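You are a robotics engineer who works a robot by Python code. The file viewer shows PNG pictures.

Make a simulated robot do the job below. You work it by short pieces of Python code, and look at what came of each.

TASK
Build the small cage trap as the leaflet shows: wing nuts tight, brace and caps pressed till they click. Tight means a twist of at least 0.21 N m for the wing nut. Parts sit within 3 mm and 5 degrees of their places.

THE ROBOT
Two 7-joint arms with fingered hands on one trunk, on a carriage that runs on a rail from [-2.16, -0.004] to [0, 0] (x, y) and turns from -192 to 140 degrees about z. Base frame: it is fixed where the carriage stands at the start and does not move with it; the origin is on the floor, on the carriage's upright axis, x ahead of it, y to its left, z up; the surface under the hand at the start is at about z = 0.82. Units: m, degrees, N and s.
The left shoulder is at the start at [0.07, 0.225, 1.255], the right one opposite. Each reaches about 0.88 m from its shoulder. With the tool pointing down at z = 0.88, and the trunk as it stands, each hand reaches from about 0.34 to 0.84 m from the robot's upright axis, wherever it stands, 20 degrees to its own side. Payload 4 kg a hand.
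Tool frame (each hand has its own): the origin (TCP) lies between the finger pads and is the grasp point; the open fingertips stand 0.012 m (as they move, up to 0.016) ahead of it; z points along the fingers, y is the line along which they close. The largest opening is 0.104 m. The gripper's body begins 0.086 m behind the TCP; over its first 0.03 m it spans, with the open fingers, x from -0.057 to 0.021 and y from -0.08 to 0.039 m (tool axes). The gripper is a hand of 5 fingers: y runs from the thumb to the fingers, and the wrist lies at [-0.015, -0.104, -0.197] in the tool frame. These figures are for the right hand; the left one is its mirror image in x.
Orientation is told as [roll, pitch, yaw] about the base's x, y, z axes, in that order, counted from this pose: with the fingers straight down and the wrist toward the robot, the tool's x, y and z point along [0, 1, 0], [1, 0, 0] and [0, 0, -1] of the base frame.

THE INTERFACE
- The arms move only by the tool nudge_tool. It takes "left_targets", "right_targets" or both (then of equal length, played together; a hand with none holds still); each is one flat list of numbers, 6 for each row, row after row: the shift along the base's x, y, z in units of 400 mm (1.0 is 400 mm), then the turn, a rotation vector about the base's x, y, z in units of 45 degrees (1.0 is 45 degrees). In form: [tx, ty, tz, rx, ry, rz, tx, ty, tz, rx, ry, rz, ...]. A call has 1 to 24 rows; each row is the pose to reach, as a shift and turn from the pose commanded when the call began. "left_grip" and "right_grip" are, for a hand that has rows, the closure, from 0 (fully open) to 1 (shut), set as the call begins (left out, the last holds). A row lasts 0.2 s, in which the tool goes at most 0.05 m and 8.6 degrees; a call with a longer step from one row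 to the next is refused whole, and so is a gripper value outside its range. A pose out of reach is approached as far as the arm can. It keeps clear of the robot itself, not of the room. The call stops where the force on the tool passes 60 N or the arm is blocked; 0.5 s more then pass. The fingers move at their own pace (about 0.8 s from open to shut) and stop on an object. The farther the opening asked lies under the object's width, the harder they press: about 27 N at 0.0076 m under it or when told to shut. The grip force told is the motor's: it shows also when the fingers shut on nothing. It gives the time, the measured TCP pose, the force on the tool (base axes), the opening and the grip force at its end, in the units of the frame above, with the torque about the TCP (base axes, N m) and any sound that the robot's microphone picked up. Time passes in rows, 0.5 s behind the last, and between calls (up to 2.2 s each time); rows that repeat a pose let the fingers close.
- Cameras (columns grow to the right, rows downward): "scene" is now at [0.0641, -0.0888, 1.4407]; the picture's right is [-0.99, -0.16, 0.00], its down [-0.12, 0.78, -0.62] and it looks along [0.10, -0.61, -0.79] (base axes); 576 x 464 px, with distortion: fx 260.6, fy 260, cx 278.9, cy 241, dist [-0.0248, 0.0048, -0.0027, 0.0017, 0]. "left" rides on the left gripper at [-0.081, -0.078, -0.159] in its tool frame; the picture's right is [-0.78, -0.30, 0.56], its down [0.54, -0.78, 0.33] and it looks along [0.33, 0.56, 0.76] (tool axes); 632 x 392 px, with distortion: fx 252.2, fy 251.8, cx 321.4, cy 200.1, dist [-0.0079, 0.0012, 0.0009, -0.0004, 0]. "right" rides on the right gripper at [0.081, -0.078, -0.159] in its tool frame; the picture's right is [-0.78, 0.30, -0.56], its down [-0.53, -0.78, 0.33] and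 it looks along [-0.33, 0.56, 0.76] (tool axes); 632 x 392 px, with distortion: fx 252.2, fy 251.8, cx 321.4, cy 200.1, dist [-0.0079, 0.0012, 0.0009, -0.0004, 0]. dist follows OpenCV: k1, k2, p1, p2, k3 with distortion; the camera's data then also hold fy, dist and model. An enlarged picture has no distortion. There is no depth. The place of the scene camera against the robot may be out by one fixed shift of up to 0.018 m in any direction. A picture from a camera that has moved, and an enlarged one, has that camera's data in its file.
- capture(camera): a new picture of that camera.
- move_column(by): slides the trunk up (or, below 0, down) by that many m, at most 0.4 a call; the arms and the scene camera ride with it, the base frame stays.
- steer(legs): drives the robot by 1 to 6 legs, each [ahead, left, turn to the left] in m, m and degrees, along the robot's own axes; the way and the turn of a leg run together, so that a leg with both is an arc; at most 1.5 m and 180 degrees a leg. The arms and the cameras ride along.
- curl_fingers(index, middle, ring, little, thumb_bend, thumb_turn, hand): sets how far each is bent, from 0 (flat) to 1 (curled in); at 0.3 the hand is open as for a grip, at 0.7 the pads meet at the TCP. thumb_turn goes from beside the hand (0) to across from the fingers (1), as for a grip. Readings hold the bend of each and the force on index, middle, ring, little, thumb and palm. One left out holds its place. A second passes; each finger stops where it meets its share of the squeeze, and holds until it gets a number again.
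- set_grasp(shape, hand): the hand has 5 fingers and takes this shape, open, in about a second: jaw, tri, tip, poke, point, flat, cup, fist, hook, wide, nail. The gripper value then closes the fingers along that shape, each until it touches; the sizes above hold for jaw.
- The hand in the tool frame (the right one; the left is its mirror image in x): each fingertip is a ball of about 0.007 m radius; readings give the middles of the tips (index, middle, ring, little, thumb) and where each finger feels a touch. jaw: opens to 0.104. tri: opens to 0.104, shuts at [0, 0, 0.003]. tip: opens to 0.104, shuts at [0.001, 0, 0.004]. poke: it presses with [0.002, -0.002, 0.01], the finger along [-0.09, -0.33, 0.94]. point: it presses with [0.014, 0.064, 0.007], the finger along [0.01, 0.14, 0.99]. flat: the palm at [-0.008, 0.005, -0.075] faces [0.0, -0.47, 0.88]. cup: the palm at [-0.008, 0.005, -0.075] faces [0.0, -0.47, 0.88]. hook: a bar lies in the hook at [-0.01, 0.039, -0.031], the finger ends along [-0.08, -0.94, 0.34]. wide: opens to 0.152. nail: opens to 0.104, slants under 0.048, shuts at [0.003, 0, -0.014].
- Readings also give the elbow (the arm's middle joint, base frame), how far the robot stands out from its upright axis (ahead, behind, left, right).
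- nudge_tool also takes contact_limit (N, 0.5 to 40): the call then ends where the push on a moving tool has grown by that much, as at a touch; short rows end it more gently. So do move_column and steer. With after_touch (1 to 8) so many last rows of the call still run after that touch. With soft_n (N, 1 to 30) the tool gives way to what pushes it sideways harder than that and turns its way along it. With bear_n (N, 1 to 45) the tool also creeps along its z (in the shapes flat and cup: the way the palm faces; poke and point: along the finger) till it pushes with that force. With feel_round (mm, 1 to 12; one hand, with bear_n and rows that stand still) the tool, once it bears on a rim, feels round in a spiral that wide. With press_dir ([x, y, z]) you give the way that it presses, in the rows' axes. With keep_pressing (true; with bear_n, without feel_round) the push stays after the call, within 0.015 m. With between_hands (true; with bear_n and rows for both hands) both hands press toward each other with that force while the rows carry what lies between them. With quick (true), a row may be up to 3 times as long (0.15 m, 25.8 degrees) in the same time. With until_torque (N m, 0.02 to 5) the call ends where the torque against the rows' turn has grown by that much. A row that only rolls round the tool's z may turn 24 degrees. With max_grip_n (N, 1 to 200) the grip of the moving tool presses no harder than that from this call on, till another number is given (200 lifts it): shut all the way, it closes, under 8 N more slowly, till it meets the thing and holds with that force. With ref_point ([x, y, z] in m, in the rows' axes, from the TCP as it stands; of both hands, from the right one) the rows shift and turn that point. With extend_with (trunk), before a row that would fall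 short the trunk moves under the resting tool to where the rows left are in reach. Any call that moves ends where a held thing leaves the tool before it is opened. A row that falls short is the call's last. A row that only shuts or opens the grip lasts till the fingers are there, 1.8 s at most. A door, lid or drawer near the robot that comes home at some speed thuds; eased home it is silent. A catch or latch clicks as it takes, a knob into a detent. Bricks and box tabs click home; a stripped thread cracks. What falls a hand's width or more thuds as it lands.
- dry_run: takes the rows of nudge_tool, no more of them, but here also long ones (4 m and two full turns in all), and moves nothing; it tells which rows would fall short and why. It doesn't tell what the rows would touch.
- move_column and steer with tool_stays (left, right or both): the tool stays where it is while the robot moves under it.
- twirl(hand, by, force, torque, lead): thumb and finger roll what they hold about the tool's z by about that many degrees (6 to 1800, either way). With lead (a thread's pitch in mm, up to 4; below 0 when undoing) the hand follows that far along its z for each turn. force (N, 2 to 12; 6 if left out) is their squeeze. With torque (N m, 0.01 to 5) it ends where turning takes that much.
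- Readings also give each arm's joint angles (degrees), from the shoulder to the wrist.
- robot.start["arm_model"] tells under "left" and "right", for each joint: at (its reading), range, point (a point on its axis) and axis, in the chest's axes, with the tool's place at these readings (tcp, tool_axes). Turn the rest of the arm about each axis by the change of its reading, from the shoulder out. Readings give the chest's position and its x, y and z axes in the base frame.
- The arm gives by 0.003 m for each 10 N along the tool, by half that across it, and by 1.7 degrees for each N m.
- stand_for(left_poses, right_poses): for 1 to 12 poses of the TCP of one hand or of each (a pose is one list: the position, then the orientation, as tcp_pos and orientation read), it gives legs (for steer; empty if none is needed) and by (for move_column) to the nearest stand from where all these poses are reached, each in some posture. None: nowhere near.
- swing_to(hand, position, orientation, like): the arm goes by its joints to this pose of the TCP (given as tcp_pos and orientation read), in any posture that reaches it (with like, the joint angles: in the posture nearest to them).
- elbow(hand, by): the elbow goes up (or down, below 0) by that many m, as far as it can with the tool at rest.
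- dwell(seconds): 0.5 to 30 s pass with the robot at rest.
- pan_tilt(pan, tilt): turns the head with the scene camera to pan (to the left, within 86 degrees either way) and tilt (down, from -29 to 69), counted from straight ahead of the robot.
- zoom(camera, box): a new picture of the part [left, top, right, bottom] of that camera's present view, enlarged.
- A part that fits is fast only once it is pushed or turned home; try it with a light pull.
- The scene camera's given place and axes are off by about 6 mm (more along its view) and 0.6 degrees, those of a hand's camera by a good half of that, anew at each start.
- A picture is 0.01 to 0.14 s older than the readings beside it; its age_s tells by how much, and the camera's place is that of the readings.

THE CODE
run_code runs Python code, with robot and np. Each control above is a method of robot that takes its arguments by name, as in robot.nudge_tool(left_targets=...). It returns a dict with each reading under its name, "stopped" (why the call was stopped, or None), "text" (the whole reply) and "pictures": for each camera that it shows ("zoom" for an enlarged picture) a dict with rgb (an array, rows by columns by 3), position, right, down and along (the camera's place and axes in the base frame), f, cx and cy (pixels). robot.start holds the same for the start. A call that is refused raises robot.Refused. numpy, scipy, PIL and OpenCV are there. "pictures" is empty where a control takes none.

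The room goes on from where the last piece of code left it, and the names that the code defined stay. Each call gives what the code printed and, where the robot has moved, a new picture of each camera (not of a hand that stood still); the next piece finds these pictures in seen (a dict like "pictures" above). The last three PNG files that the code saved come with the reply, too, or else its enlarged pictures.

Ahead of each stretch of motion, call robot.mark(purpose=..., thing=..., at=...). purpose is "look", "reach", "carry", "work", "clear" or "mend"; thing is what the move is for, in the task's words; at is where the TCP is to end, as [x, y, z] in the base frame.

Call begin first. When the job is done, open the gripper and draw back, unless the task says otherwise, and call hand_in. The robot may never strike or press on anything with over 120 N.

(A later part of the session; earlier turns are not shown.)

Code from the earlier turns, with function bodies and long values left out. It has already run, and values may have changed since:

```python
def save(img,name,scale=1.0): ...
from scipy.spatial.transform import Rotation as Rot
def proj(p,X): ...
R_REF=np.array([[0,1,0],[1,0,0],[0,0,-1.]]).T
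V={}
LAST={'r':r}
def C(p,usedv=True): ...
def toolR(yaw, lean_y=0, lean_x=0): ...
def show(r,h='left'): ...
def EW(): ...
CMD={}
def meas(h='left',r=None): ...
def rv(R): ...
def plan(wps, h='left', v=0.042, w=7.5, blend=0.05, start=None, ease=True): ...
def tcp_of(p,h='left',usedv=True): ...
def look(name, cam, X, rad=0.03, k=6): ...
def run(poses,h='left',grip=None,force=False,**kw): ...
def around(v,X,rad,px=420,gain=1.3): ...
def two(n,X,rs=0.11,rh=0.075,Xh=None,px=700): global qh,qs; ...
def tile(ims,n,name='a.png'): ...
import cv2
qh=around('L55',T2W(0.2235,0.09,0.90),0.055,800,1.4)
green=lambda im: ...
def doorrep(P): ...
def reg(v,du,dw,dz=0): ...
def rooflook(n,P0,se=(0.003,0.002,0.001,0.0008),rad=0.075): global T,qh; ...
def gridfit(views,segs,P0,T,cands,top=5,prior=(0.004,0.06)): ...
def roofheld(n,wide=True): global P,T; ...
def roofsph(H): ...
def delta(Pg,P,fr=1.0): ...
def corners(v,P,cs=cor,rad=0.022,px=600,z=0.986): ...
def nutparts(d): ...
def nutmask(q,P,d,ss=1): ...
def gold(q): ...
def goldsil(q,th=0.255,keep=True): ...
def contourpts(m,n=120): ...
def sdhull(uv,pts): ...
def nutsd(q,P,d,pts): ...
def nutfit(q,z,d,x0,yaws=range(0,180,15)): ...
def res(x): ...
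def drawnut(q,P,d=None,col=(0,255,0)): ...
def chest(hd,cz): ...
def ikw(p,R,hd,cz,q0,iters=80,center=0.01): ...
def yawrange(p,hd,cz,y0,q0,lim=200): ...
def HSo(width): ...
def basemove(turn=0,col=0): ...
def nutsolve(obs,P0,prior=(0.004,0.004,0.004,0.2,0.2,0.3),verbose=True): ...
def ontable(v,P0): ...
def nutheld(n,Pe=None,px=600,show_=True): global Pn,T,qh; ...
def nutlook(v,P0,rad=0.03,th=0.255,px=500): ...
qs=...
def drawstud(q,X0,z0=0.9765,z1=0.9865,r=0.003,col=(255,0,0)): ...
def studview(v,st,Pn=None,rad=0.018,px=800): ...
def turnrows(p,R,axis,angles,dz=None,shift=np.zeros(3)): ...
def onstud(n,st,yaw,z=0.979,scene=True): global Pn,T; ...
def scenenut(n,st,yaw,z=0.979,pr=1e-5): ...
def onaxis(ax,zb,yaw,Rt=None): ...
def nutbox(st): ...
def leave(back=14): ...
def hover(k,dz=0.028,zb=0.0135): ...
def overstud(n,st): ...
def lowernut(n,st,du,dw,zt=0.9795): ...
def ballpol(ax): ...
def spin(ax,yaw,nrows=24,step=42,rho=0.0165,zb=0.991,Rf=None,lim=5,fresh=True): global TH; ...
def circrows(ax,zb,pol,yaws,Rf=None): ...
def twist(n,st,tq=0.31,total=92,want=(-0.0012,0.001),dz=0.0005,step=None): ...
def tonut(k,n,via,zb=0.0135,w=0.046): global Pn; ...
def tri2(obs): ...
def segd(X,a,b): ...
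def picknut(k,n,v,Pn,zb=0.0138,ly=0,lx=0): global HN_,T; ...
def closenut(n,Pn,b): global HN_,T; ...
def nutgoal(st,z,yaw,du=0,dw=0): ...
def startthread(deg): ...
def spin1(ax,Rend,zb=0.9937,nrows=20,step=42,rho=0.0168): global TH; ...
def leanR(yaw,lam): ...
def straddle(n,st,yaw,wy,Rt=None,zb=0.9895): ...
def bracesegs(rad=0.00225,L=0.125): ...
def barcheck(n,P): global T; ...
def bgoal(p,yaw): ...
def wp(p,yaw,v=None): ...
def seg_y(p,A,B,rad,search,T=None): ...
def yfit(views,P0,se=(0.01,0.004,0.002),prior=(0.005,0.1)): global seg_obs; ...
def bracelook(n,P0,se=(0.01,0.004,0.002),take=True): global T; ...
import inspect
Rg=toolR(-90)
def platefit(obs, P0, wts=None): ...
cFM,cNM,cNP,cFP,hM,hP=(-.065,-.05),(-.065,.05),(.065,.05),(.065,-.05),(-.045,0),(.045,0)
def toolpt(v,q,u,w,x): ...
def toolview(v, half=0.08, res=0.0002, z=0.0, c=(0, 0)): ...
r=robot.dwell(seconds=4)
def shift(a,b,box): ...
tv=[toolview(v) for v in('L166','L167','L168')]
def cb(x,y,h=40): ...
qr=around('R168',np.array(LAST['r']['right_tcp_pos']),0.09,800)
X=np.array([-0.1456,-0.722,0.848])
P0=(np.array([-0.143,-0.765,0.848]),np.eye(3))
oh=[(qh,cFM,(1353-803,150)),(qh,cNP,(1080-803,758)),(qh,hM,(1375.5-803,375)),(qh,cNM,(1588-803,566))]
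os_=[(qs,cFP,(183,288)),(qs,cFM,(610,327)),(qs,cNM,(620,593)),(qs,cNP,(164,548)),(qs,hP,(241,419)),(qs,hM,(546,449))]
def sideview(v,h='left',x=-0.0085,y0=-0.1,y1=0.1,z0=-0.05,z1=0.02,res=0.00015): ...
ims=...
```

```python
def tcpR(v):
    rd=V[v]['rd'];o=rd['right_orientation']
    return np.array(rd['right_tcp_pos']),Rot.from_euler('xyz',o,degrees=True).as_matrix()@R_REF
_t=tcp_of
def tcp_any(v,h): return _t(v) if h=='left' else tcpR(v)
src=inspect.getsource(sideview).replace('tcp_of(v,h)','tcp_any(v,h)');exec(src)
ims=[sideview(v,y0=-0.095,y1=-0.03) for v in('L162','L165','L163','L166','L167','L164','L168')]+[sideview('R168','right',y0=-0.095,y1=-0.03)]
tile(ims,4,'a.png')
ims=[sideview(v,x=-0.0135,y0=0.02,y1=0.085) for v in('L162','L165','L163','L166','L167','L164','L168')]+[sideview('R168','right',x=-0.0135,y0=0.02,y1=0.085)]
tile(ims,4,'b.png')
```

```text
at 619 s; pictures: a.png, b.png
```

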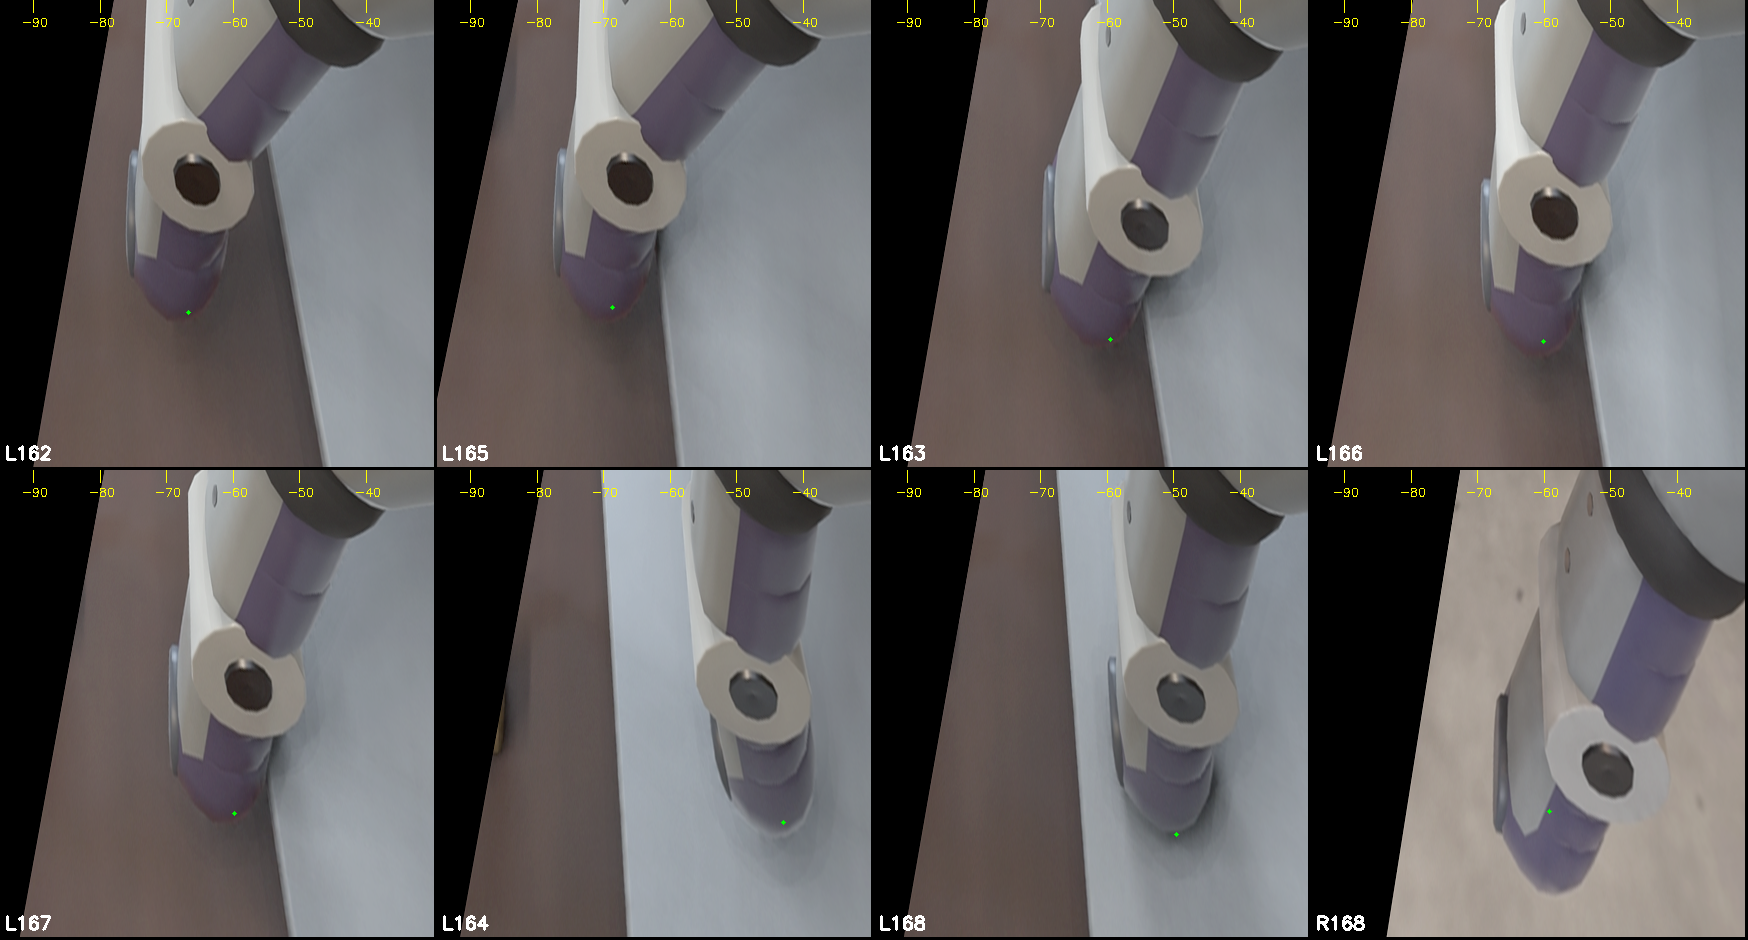

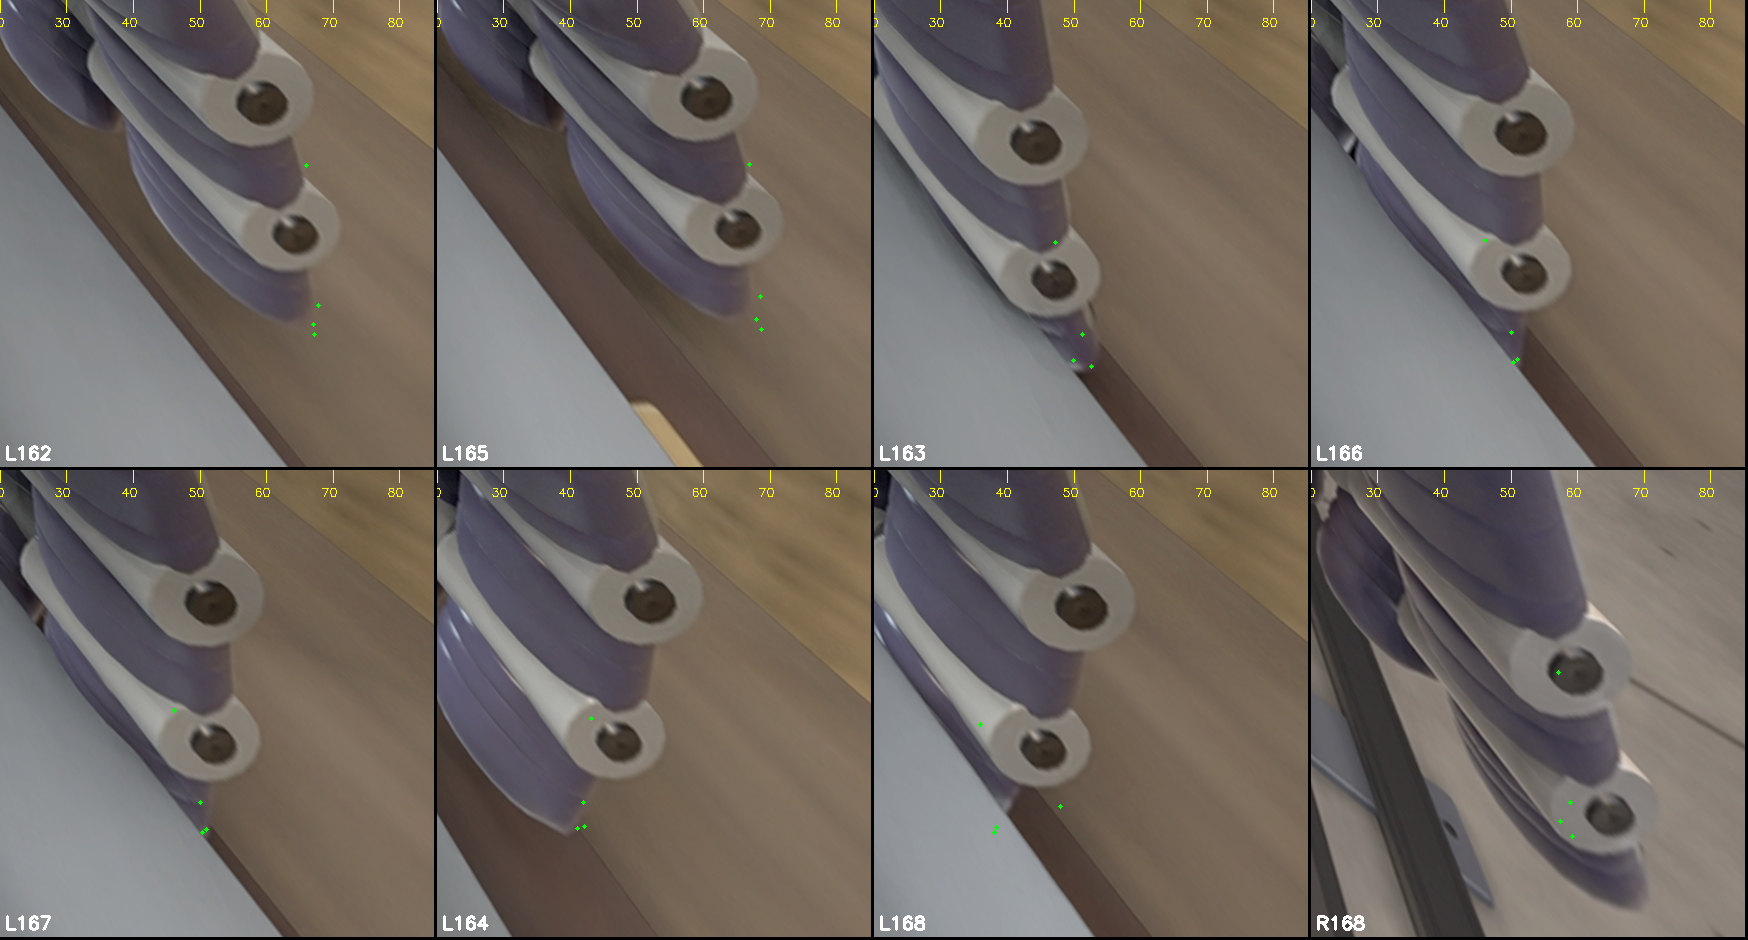

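```python
seen_t=set()
for k,v in V.items():
    rd=v.get('rd') if isinstance(v,dict) else None
    if not rd or not k.startswith('L') or rd.get('left_gripper_force',0)<2 or rd['time_s'] in seen_t: continue
    seen_t.add(rd['time_s']);t=rd.get('left_touch') or [None]*5;ft=np.array(rd['left_fingertips'])
    f=lambda i:(np.round((np.array(t[i])-ft[i])[1:]*1000,1).tolist() if t[i] else None)
    print(k,rd['time_s'],rd['left_shape'],'w',rd['left_gripper_width'],'gf',rd['left_gripper_force'],'Fz',rd['left_contact_force'][2],'idx',np.round(ft[0,1:]*1000,1),f(0),'thb',np.round(ft[4,1:]*1000,1),f(4))
```

```text
2.6] [6.1, 1.1]
L16 58.7 jaw w 0.0003 gf 15.0 Fz 0.3 idx [2.2 4.8] [-4.6, -0.3] thb [-9.1  2.7] [4.0, 0.6]
L17 63.8 jaw w 0.0003 gf 14.9 Fz -1.2 idx [3.9 5.3] [-3.9, -0.8] thb [-8.7  2.8] [5.3, 0.2]
L18 65.0 jaw w 0.0003 gf 14.5 Fz -0.7 idx [2.4 3.8] [-4.2, -0.1] thb [-9.7  2.6] [4.5, 0.1]
L19 67.2 jaw w 0.0003 gf 15.0 Fz 0.6 idx [2.5 3.9] [-3.6, -0.5] thb [-9.7  2.6] [4.4, 0.6]
L22 78.9 tip w 0.0019 gf 17.6 Fz -0.5 idx [2.4 1.8] [-0.6, -4.6] thb [-4.8  1.7] [3.3, -3.9]
L23 80.4 tip w 0.0001 gf 20.2 Fz -0.8 idx [-2.   0.9] [4.8, -13.8] thb [ 1.  -0.8] None
L24 83.0 tip w 0.0 gf 19.9 Fz -2.1 idx [-2.   0.9] [5.4, -14.4] thb [ 1.  -0.8] None
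L25 85.8 tip w 0.0 gf 19.2 Fz -1.0 idx [-2.   0.9] [4.7, -13.2] thb [ 1.  -0.8] None
L26 87.6 tip w 0.0 gf 19.9 Fz -0.3 idx [-4.   1.1] [7.0, -14.0] thb [ 1.  -0.8] None
L28 94.0 tip w 0.0002 gf 6.3 Fz -0.3 idx [7.4 4.1] [-5.2, -2.2] thb [-6.9  3.5] [4.3, -1.5]
L29 95.5 tip w 0.0 gf 6.0 Fz -1.1 idx [7.2 4.5] [-3.8, -1.8] thb [-6.9  3.5] [5.4, -1.9]
L30 102.1 tip w 0.0 gf 6.3 Fz -1.3 idx [7.2 4.5] [-3.5, -2.7] thb [-6.1  2.5] [5.3, -0.9]
L31 103.2 tip w 0.0 gf 6.3 Fz -1.5 idx [7.2 4.5] [-4.4, -2.5] thb [-6.1  2.5] [5.2, -1.2]
L32 110.3 tip w 0.0 gf 5.9 Fz 2.0 idx [6.7 3.9] [-5.6, -0.7] thb [-6.9  4.3] [5.7, -2.8]
L35 120.3 tip w 0.0623 gf 5.0 Fz -0.7 idx [37.   3.6] [-4.6, 0.4] thb [-38.8   3.7] [6.1, 0.3]
L40 131.1 tip w 0.0 gf 5.2 Fz -1.5 idx [6.2 4.9] [-3.8, -2.6] thb [-7.5  2.9] [6.0, -0.8]
L41 134.7 tip w 0.0 gf 5.5 Fz -0.1 idx [5.1 3.8] [-3.8, -5.0] thb [-7.5  2.9] [5.5, -4.1]
L42 137.2 tip w 0.0 gf 4.6 Fz 0.0 idx [5.1 3.8] [-3.0, -4.8] thb [-6.   2.1] [3.3, -3.2]
L43 139.3 tip w 0.0 gf 5.0 Fz 0.0 idx [3.  4.2] None thb [-3.1  1.9] None
L46 150.2 tip w 0.0254 gf 6.8 Fz 0.4 idx [14.8  1.7] None thb [-13.8   0.8] None
L50 173.2 tip w 0.0 gf 7.1 Fz -2.4 idx [2.1 2.3] [-2.0, -7.2] thb [-5.9  2.5] [3.1, -7.7]
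L53 176.4 tip w 0.0003 gf 6.2 Fz 0.4 idx [7.2 3.7] [-4.8, 0.1] thb [-7.6  4. ] [6.5, -0.3]
L54 178.8 tip w 0.0001 gf 6.6 Fz -1.3 idx [7.2 3.7] [-5.7, -0.3] thb [-7.6  4. ] [5.9, -1.3]
L55 188.7 tip w 0.0001 gf 5.8 Fz -1.0 idx [7.2 3.7] [-5.2, 0.1] thb [-6.5  3.6] [4.6, 0.0]
L56 189.8 tip w 0.0001 gf 6.2 Fz -0.2 idx [7.2 3.7] [-4.7, 0.0] thb [-7.3  2.9] [4.9, 1.3]
L57 191.5 tip w 0.0001 gf 5.8 Fz -1.7 idx [7.2 3.7] [-5.0, -0.1] thb [-7.3  2.9] [5.4, 1.4]
L58 193.2 tip w 0.0001 gf 6.4 Fz -1.5 idx [7.2 3.7] [-5.1, 0.6] thb [-7.3  2.9] [5.8, 1.2]
L59 195.0 tip w 0.0001 gf 5.6 Fz -1.0 idx [7.2 3.7] [-5.5, 0.6] thb [-7.3  2.9] [4.8, 1.4]
L60 199.5 tip w 0.0 gf 6.0 Fz -0.6 idx [2.  3.2] None thb [-8.8  3.6] None
L61 205.0 tip w 0.0 gf 5.3 Fz -1.1 idx [0.3 2.7] None thb [-7.4  3.2] None
L65 217.6 tip w 0.0015 gf 6.0 Fz -1.2 idx [6.8 4.1] [-4.8, -0.7] thb [-8.8  2.5] [6.5, -0.6]
L66 222.1 tip w 0.0015 gf 5.8 Fz -1.3 idx [6.8 4.1] [-4.2, -1.0] thb [-8.8  2.5] [6.8, -1.0]
L67 223.5 tip w 0.0015 gf 5.8 Fz -1.2 idx [6.8 4.1] [-4.2, -1.4] thb [-8.8  2.5] [7.1, -1.0]
L68 225.2 tip w 0.0015 gf 6.2 Fz -1.5 idx [3.4 3.3] [-1.8, -8.0] thb [-3.5  1.5] [2.5, -6.4]
L69 226.6 tip w 0.0014 gf 6.2 Fz -1.2 idx [3.4 3.3] [-1.6, -8.2] thb [-3.5  1.5] [2.6, -6.3]
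L70 232.1 tip w 0.0 gf 5.9 Fz -1.2 idx [2.  3.6] None thb [-3.5  1.5] None
L72 245.9 tip w 0.0 gf 5.9 Fz -1.1 idx [5.9 4.7] [-3.6, -4.1] thb [-6.7  3.1] [4.7, -3.2]
L73 247.4 tip w 0.0 gf 6.0 Fz -1.2 idx [5.9 4.7] [-3.2, -5.1] thb [-6.7  3.1] [5.1, -3.3]
L74 254.6 tip w 0.0 gf 6.0 Fz -1.5 idx [3.8 3.3] [-2.2, -5.8] thb [-5.2  3. ] [4.1, -6.3]
L76 269.2 tip w 0.0011 gf 6.1 Fz -1.2 idx [5.2 4. ] [-4.6, -1.3] thb [-8.2  2.7] [5.2, -0.9]
L77 270.5 tip w 0.0011 gf 6.0 Fz -1.0 idx [5.2 4. ] [-4.2, -1.9] thb [-8.2  2.7] [5.2, -1.0]
L78 277.7 tip w 0.0 gf 5.9 Fz -0.7 idx [5.2 4. ] [-4.5, -3.1] thb [-7.5  2.8] [6.3, -1.8]
L80 291.1 tip w 0.001 gf 5.9 Fz -1.1 idx [6.5 4.9] [-3.2, -3.4] thb [-6.4  2.6] [6.0, -0.6]
L81 292.4 tip w 0.001 gf 5.6 Fz -1.5 idx [6.5 4.9] [-4.3, -2.2] thb [-6.4  2.6] [5.6, -0.8]
L82 294.9 tip w 0.0 gf 5.9 Fz 0.5 idx [4.5 3.1] None thb [-3.4  0.4] None
L84 296.6 tip w 0.0 gf 4.7 Fz -0.7 idx [4.5 2.5] None thb [-4.2  2.1] [4.0, -4.3]
L85 298.1 tip w 0.0 gf 5.8 Fz -0.7 idx [3.  3.3] None thb [-2.8  2.1] None
L87 299.4 tip w 0.0 gf 5.7 Fz -1.9 idx [3.  2.8] None thb [-2.8  2.1] None
L88 301.6 tip w 0.0 gf 6.4 Fz -0.7 idx [3.  2.8] None thb [-2.8  2.1] None
L89 307.6 tip w 0.0 gf 6.5 Fz 0.4 idx [2.9 2.8] None thb [-2.   1.4] None
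L91 316.6 tip w 0.0 gf 11.9 Fz -2.4 idx [5.1 3.7] [-2.6, 1.2] thb [-8.3  3.4] [5.5, -1.4]
L92 320.1 tip w 0.0 gf 12.6 Fz -3.5 idx [5.1 3.7] [-3.5, 0.6] thb [-8.3  3.4] [4.9, 0.0]
L93 321.7 tip w 0.0 gf 11.7 Fz -2.5 idx [5.1 3.7] [-3.9, 0.4] thb [-8.3  3.4] [4.6, -0.2]
L94 328.6 tip w 0.0 gf 12.1 Fz 1.2 idx [5.1 3.7] [-4.2, 0.5] thb [-8.3  3.4] [5.0, 0.0]
L98 337.4 tip w 0.0479 gf 11.6 Fz 0.5 idx [28.2  3.5] [1.9, -11.5] thb [-34.7   2.8] [1.3, -6.0]
L99 339.3 tip w 0.0473 gf 12.1 Fz -3.8 idx [27.6  3.8] [2.3, -12.7] thb [-34.7   2.8] [3.1, -5.0]
L101 344.0 tip w 0.0471 gf 11.9 Fz -3.6 idx [27.6  3.8] [2.3, -13.2] thb [-33.8   3.2] [2.2, -6.7]
L102 345.4 tip w 0.0469 gf 12.0 Fz -3.1 idx [27.6  3.8] [2.6, -12.1] thb [-34.1   2.5] [2.2, -5.7]
L103 347.5 tip w 0.0467 gf 12.0 Fz -1.8 idx [27.6  3.8] [4.1, -13.9] thb [-34.1   2.5] [2.7, -5.4]
L107 361.4 tip w 0.0286 gf 8.2 Fz 0.2 idx [21.2  3.9] [-5.7, 0.2] thb [-20.9   2.6] [5.3, 0.2]
L108 366.7 tip w 0.0289 gf 8.2 Fz -0.8 idx [20.7  3.5] [-5.2, 1.0] thb [-20.9   2.6] [4.6, -0.2]
L109 368.6 tip w 0.0289 gf 7.7 Fz 0.3 idx [19.6  3.3] [-3.3, 1.1] thb [-22.   4.] [6.1, -0.9]
L110 371.0 tip w 0.0282 gf 10.7 Fz 1.1 idx [21.1  3.5] [-3.6, -0.1] thb [-19.8   2.7] [4.9, -1.2]
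L111 373.1 tip w 0.0279 gf 10.5 Fz 1.1 idx [21.1  3.5] [-4.0, 0.1] thb [-20.9   2.6] [6.2, 0.2]
L116 403.1 tip w 0.014 gf 3.8 Fz -0.1 idx [14.6  4.3] [0.2, -1.8] thb [-11.9   1.9] [0.2, -1.5]
L119g 415.2 tip w 0.0283 gf 8.3 Fz 0.1 idx [18.9  4.2] [-2.9, -1.1] thb [-23.3   2.9] [6.7, 0.2]
L120 420.7 tip w 0.029 gf 8.0 Fz 0.1 idx [18.9  4.2] [-4.4, 0.2] thb [-21.8   1.7] [5.0, -0.2]
L121 423.1 tip w 0.029 gf 8.3 Fz -0.8 idx [20.1  4.5] [-5.8, -0.6] thb [-22.7   1.7] [4.7, 0.5]
L130g 464.9 tip w 0.0247 gf 7.9 Fz 0.0 idx [19.2  3.6] [-4.9, 0.1] thb [-22.6   2.5] [4.6, -0.1]
L131 472.0 tip w 0.0249 gf 8.1 Fz -0.2 idx [17.9  4.2] [-2.6, -0.6] thb [-22.6   2.5] [5.3, -0.4]
L132 473.8 tip w 0.025 gf 8.4 Fz -0.5 idx [17.9  4.2] [-3.2, -0.2] thb [-22.6   2.5] [4.5, 0.1]
L134 476.0 tip w 0.0252 gf 7.9 Fz 1.0 idx [18.5  4.1] [-3.7, 0.2] thb [-22.    2.5] [4.3, 0.9]
L140g 517.5 tip w 0.0296 gf 7.8 Fz 2.2 idx [18.6  2.7] [-4.6, 0.4] thb [-23.1   2.5] [2.5, 2.2]
L141g 522.4 tip w 0.0266 gf 7.6 Fz 0.9 idx [20.7  3.5] [-3.7, 0.6] thb [-21.5   2.7] [6.0, 0.3]
L142 529.4 tip w 0.0262 gf 7.3 Fz 0.3 idx [20.7  3.5] [-3.8, 0.5] thb [-21.5   2.7] [6.6, -0.1]
L143 530.1 tip w 0.0262 gf 7.8 Fz -0.3 idx [20.7  3.5] [-4.2, 0.8] thb [-21.5   2.7] [6.3, -0.3]
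L144 531.9 tip w 0.0262 gf 8.2 Fz 1.3 idx [20.7  3.5] [-3.7, 0.0] thb [-20.7   3.6] [5.8, -0.5]
L153 578.4 tip w 0.0032 gf 6.2 Fz -0.1 idx [5.7 4.1] [-4.4, -2.4] thb [-8.9  3. ] [6.1, -0.8]
L154 581.2 tip w 0.0023 gf 6.0 Fz -0.7 idx [5.7 4.1] [-3.7, -2.1] thb [-8.9  3. ] [6.4, -2.0]
L155 587.3 tip w 0.0021 gf 6.1 Fz -0.8 idx [5.7 4.1] [-4.9, -3.8] thb [-7.9  1.1] [5.4, -0.7]
L156 588.8 tip w 0.002 gf 5.8 Fz -0.8 idx [5.7 4.1] [-3.2, -3.4] thb [-7.9  1.1] [5.0, 0.0]
L157 590.9 tip w 0.002 gf 5.8 Fz -1.0 idx [5.7 4.1] [-3.6, -3.0] thb [-7.9  1.1] [5.4, 0.3]
L159 597.5 tip w 0.0 gf 5.1 Fz 6.5 idx [1.4 2.8] [-2.1, 3.6] thb [-6.5  2.8] None
L163 608.7 wide w 0.0995 gf 13.8 Fz 4.6 idx [52.7  4.9] [-5.8, -6.1] thb [-59.6   0.9] [6.0, -1.5]
L164 610.1 wide w 0.0689 gf 8.8 Fz -0.1 idx [42.1  3.5] None thb [-43.1   2.9] None
L166 613.9 wide w 0.0995 gf 5.8 Fz 2.2 idx [50.9  3.9] [-4.9, -4.5] thb [-60.2   1.2] [6.9, -3.5]
L167 615.0 wide w 0.0987 gf 6.6 Fz -0.6 idx [50.9  3.9] [-4.7, -4.2] thb [-59.9   1.5] [5.6, -1.2]
L168 619.0 wide w 0.0753 gf 6.1 Fz 4.9 idx [38.3  3.6] [-2.6, -7.2] thb [-49.6   4.6] [1.8, 5.6]
at 619 s; pictures: none, as the robot has not moved
```

```python
r=robot.dwell(seconds=1);LAST['r']=r;show(r,'left')
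print(r['left_fingertips'],r['left_gripper_width'],r.get('left_touch'))
look('L169','left',np.array([-0.1438,-0.7785,0.850]),0.10,4)
tv=[toolview(v) for v in('L168','L169')]
tile(tv,2,'a.png')
for c in [(-0.060,0.036),(-0.062,-0.062),(0.06,-0.062),(-0.040,-0.015)]:
    try: print(c,shift(tv[0],tv[1],cb(*c)))
    except Exception as e: print(c,'x')
```

```text
t 620.0 stop: None | p [-0.1465, -0.7788, 0.8527] o [0.0, 0.1, -90.1] F [0.4, -0.9, 5.6] T [0.26, -0.04, 0.0] w 0.0753 gf 5.9 ff [3.3, 0.2, 0.1, 1.1, 5.1, 0.1] q [59.3, 34.5, -60.7, 64.6, 29.9, -71.0, 65.8] cz 1.2065 | 
[[-0.0057, 0.0383, 0.0036], [0.0108, 0.038, 0.0044], [0.028, 0.0479, 0.0004], [0.0419, 0.036, -0.0118], [-0.0007, -0.0496, 0.0046]] 0.0753 [[-0.007, 0.0353, -0.0039], None, None, [0.0421, 0.0373, -0.0071], [0.0001, -0.0473, 0.01]]
(-0.06, 0.036) [0.01 0.  ]
(-0.062, -0.062) [0.01 0.02]
(0.06, -0.062) [ 0.01 -0.01]
(-0.04, -0.015) [0.01 0.01]
at 620 s; pictures: scene, a.png
```

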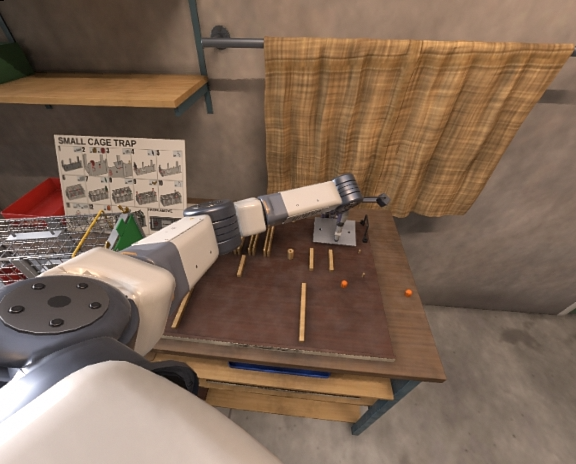

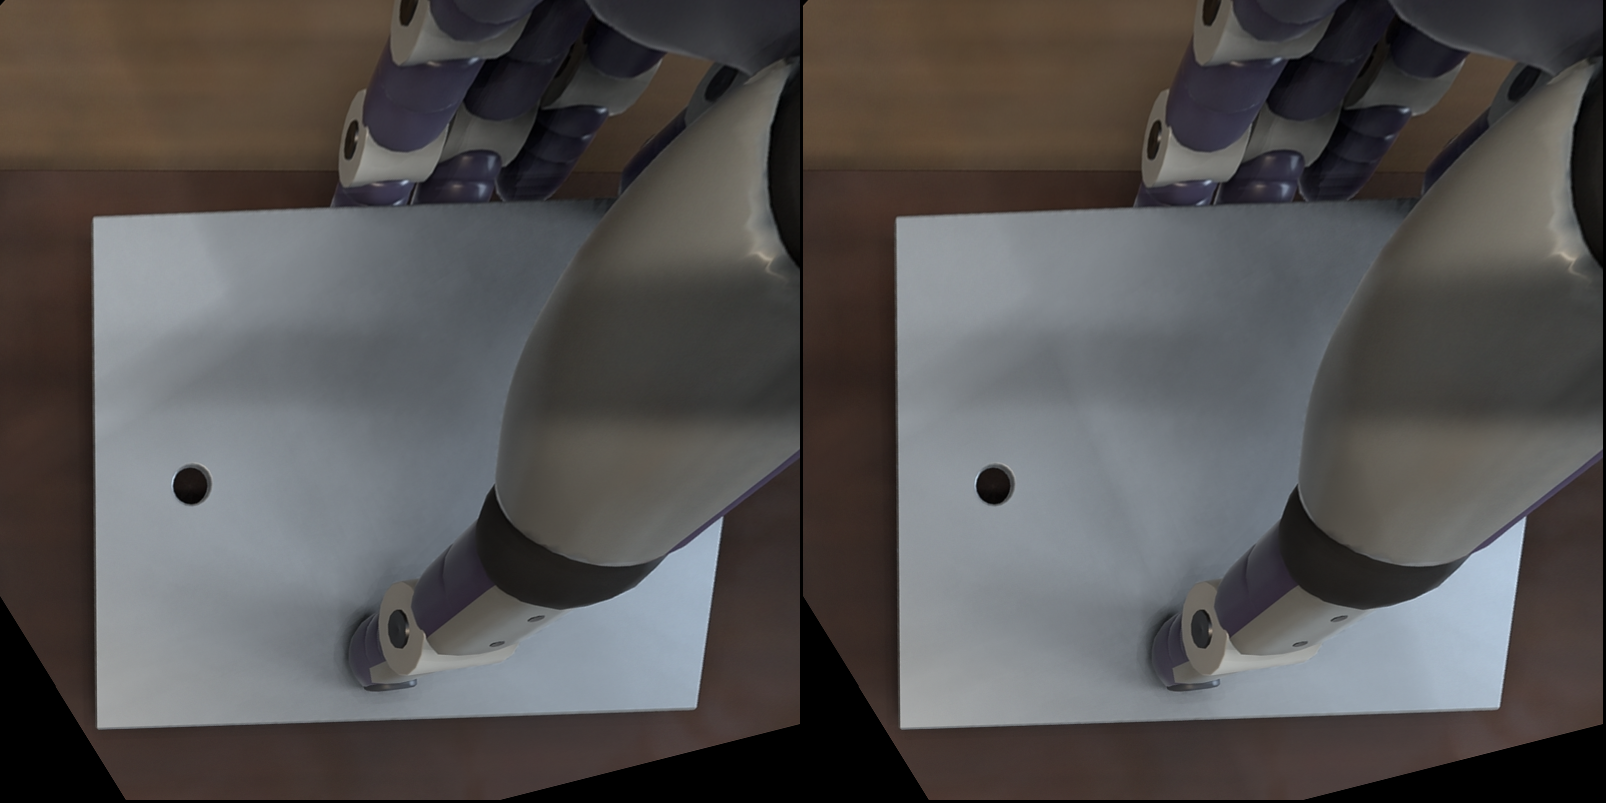

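```python
tgt=np.array([-0.1456,-0.7770,0.8550])
robot.mark(purpose='mend',thing='guard plate',at=tgt.tolist())
p0=CMD['left'][0];print(p0)
r=run([(p0+[0,0,0.002],Rg),(p0+[0,0.0005,0.004],Rg),(p0+[0,0.0015,0.0055],Rg),(tgt,Rg)],grip=1-0.120/0.152,max_grip_n=6)
print(r['left_fingertips'],r['left_gripper_width'],r.get('left_touch'))
two('170',np.array([-0.1438,-0.7725,0.842]),rs=0.12,rh=0.10,px=800)
tile([qs['rgb'],qh['rgb']],2,'a.png')
```

```text
[-0.1456 -0.7795  0.849 ]
t 621.2 stop: None | p [-0.1449, -0.777, 0.8564] o [0.1, -0.1, -90.0] F [0.2, -0.4, 0.4] T [0.0, 0.01, -0.02] w 0.1209 gf 0.0 ff [0.0, 0.0, 0.0, 0.1, 0.0, 0.0] q [59.1, 35.0, -60.6, 65.9, 29.5, -71.7, 66.3] cz 1.2077 | left joints allow a turn about the tool's z of: [90.0, -60.0]
   meas-cmd mm [0.7 0.  1.4] deg [-0.1 -0.1  0. ]
[[-0.0061, 0.0657, -0.0016], [0.0105, 0.0666, -0.0004], [0.0278, 0.0678, -0.0049], [0.0419, 0.0629, -0.0226], [-0.0002, -0.068, -0.0031]] 0.1209 None
at 621 s; pictures: scene, left, a.png
```

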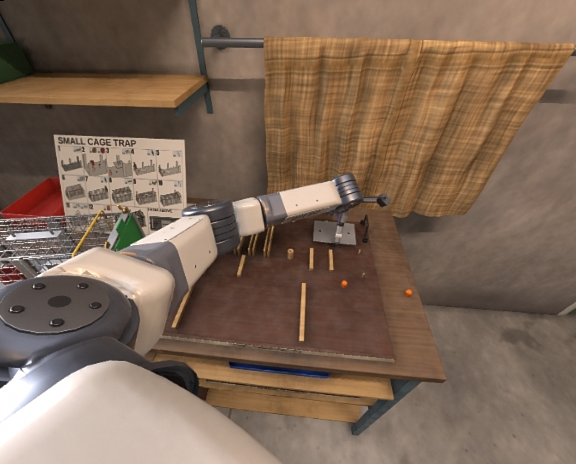

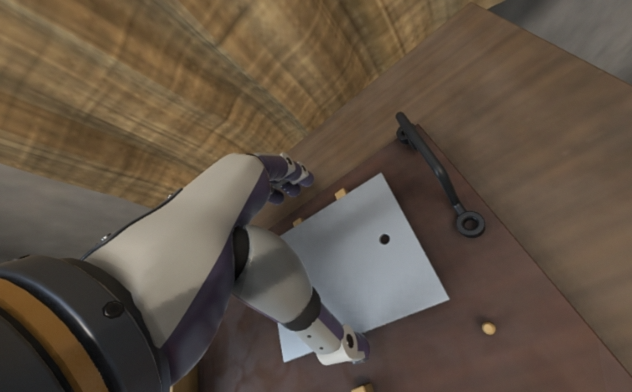

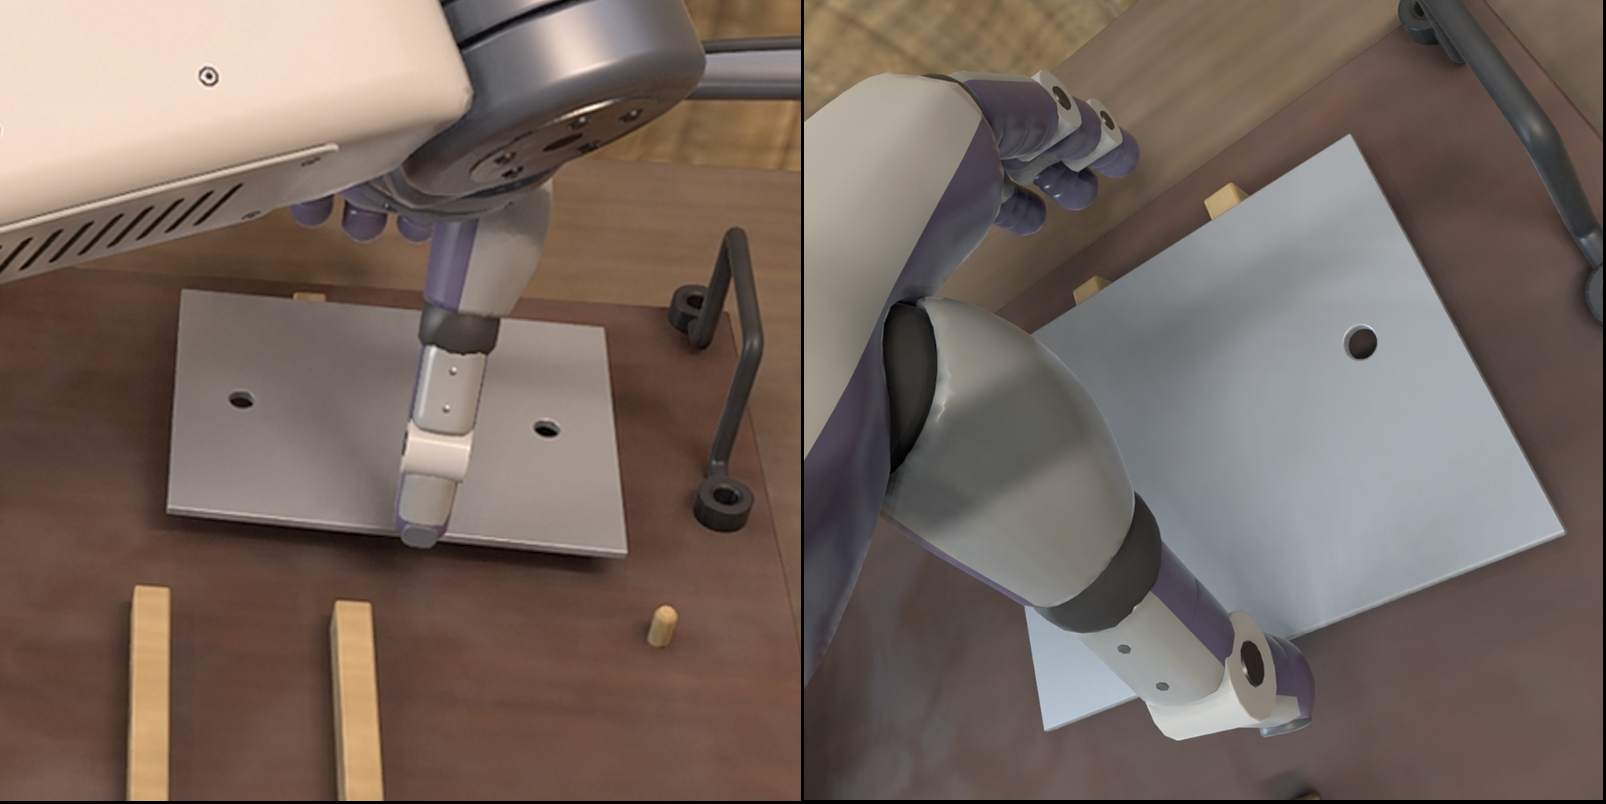

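```python
P0=(np.array([-0.143,-0.765,0.842]),np.eye(3))
oh=[(qh,cFM,(1350-804,135)),(qh,cNP,(1045-804,730)),(qh,hM,(1360-804,342)),(qh,cNM,(1564-804,532))]
os_=[(qs,cFP,(181,291)),(qs,cFM,(605,328)),(qs,cNM,(627,553)),(qs,cNP,(168,510)),(qs,hP,(242,399)),(qs,hM,(546,428))]
for o in (oh,os_):
    P,e=platefit(o,P0);print(np.round(P[0],4),np.round(np.degrees(rv(P[1])),1),e)
Pp,_=platefit(oh,P0)
Rw=toolR(-91.8,0,-5.5);print(np.round(Rw,3))
TH=np.array([-0.0002,-0.0677,-0.0032])
for nm,pt in dict(thumb=TH,idx_open=[-0.006,0.0665,-0.0016],ring=[0.028,0.068,-0.005],idx=[-0.006,0.0425,0.0035],mid=[0.011,0.042,0.004]).items(): print(nm,np.round(Rw@np.array(pt)-Rw@TH,4))
```

```text
[-0.1408 -0.7672  0.8418] [ 0.6  0.  -2.1] [ 0.2 -0.4 -0.   0.1  0.   0.7 -0.2 -0.3]
[-0.1415 -0.7667  0.8413] [ 0.1  0.3 -2. ] [ 0.9 -0.7 -1.  -0.8  0.4 -0.2 -0.6 -1.1 -0.2  2.   0.6  0.8]
[[ 1.    -0.031 -0.003]
 [-0.031 -0.995 -0.096]
 [ 0.     0.096 -0.995]]
thumb [0. 0. 0.]
idx_open [-0.01   -0.1335  0.0113]
ring [ 0.0239 -0.1357  0.0148]
idx [-0.0093 -0.1101  0.0039]
mid [ 0.0077 -0.1102  0.0033]
at 621 s; pictures: none, as the robot has not moved
```

```python
Rw=toolR(-92,0,-5.5)
tp=lambda x,y,z:np.array([x,y,z])-Rw@TH
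tgt=tp(-0.1425,-0.7108,0.8362)
robot.mark(purpose='mend',thing='guard plate',at=tgt.tolist())
ps=plan([(tp(-0.1425,-0.7058,0.851),Rw,0.006),(tp(-0.1425,-0.7058,0.8368),Rw,0.006),(tgt,Rw,0.003)],blend=0.003,w=3)
print(np.round([p[0]+p[1]@TH for p in ps],4))
r=run(ps,contact_limit=2.5)
m=meas();print('thumb',m[0]+m[1]@np.array(r['left_fingertips'][4]))
print(r['left_fingertips'],r['left_gripper_width'],r.get('left_touch'))
two('171',np.array([-0.1438,-0.7725,0.842]),rs=0.12,rh=0.10,px=800)
tile([qs['rgb'],qh['rgb']],2,'a.png')
```

```text
[[-0.1451 -0.7085  0.8566]
 [-0.1438 -0.7071  0.8539]
 [-0.1425 -0.7058  0.8498]
 [-0.1425 -0.7058  0.8445]
 [-0.1425 -0.7058  0.8393]
 [-0.1425 -0.7078  0.8366]
 [-0.1425 -0.7098  0.8363]
 [-0.1425 -0.7108  0.8362]]
t 623.3 stop: stopped in row 8 (left hand): the force on the tool changed by as much as was asked; the commanded pose now lies on the row's line, as far along as the tool got | p [-0.1451, -0.7746, 0.84] o [0.0, -5.4, -91.9] F [0.2, 0.0, 0.4] T [0.05, 0.03, -0.02] w 0.1216 gf 0.1 ff [0.0, 0.0, 0.1, 0.1, 0.6, 0.1] q [56.8, 36.4, -63.3, 69.3, 23.8, -67.9, 71.1] cz 1.2075 | left joints allow a turn about the tool's z of: [100.0, -60.0] / stopped in row 8 (left hand): the force on the tool changed by as much as was asked; the commanded pose now lies on the row's line, as far along as the tool got
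thumb [-0.143  -0.7066  0.8367]
[[-0.0061, 0.0657, -0.0016], [0.0105, 0.0666, -0.0004], [0.0278, 0.0678, -0.0049], [0.0419, 0.0629, -0.0226], [-0.0002, -0.068, -0.0031]] 0.1216 [None, None, None, None, [0.0001, -0.0682, 0.0039]]
at 623 s; pictures: scene, left, a.png
```

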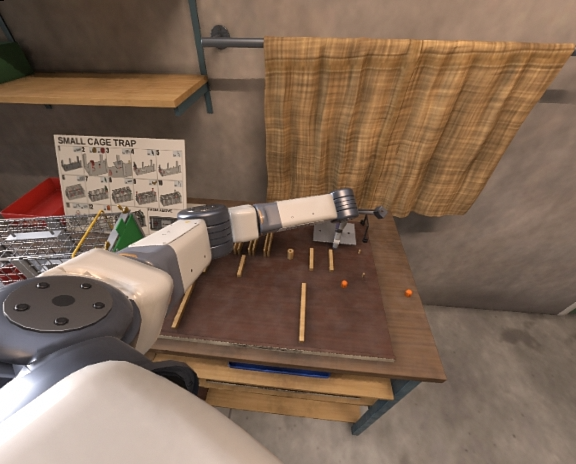

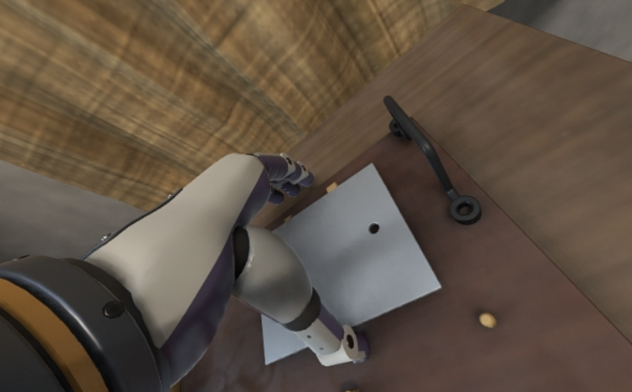

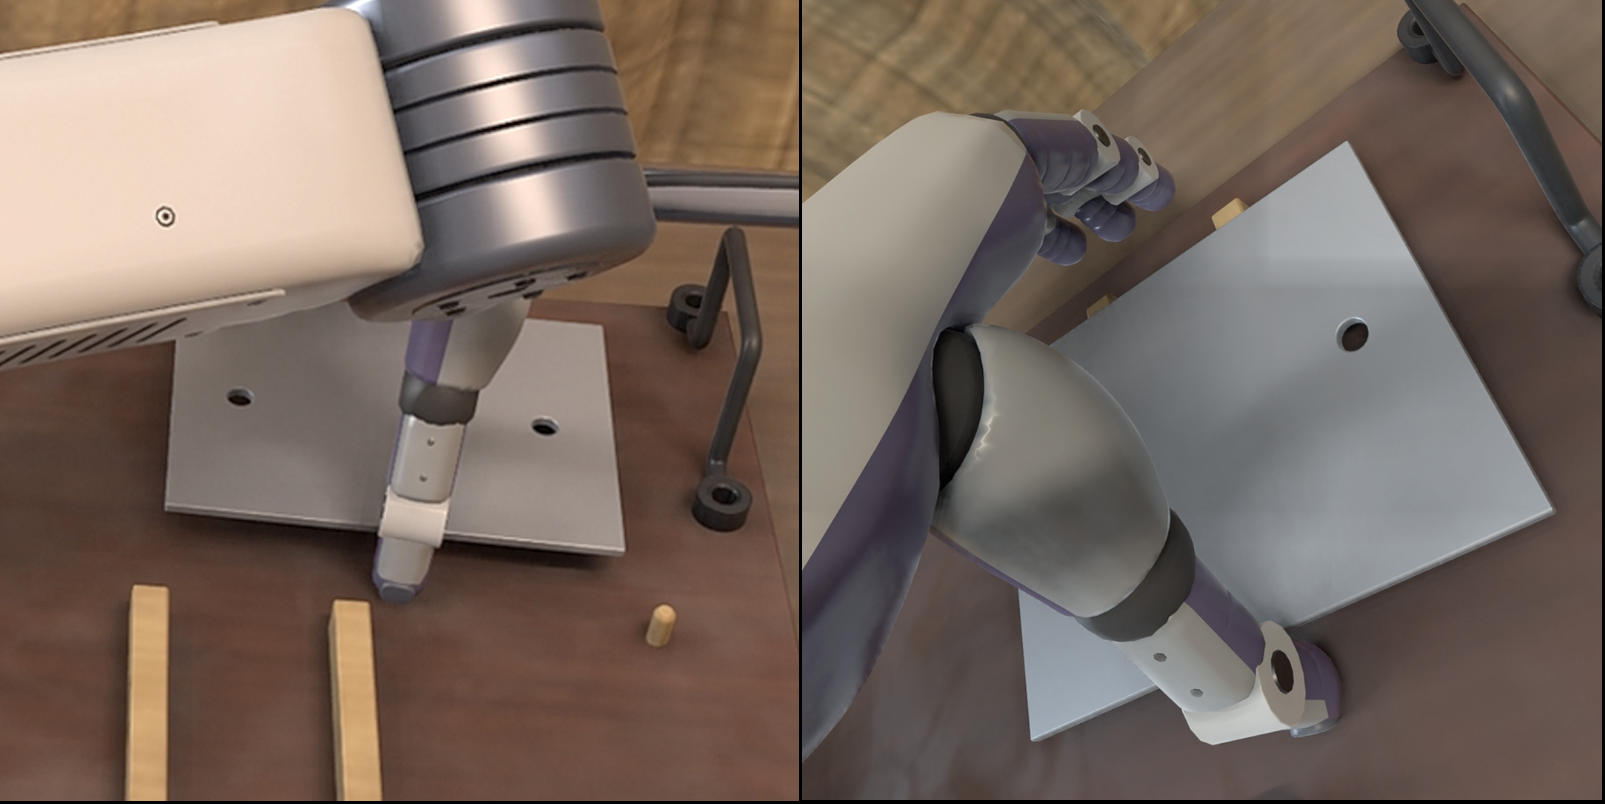

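```python
r=robot.curl_fingers(index=0.48,middle=0.48,hand='left');LAST['r']=r;show(r,'left')
print(r['left_bend'],r['left_fingertips'],r['left_gripper_width'],r.get('left_touch'))
two('172',np.array([-0.1438,-0.7725,0.842]),rs=0.12,rh=0.10,px=800)
tile([qs['rgb'],qh['rgb']],2,'a.png')
sv=lambda v,**k: sideview(v,**k)
tile([sv('L171',y0=-0.095,y1=-0.03),sv('L172',y0=-0.095,y1=-0.03),sv('L172',x=-0.0135,y0=0.02,y1=0.085)],3,'b.png')
```

```text
t 624.7 stop: None | p [-0.1452, -0.7744, 0.8402] o [0.0, -5.3, -91.9] F [-0.1, -0.9, 1.4] T [0.08, -0.01, 0.04] w 0.1052 gf 0.6 ff [0.0, 0.0, 0.0, 0.1, 1.5, 0.1] q [56.8, 36.4, -63.3, 69.2, 23.9, -67.9, 71.0] cz 1.2075 | 
[0.35, 0.35, 0.25, 0.22, 0.11, 0.97] [[-0.0068, 0.052, 0.0034], [0.0121, 0.0528, 0.0021], [0.0278, 0.0678, -0.0049], [0.0419, 0.0629, -0.0226], [0.0, -0.0682, -0.0018]] 0.1052 [None, None, None, None, [0.0, -0.0684, 0.0038]]
at 625 s; pictures: scene, left, a.png, b.png
```

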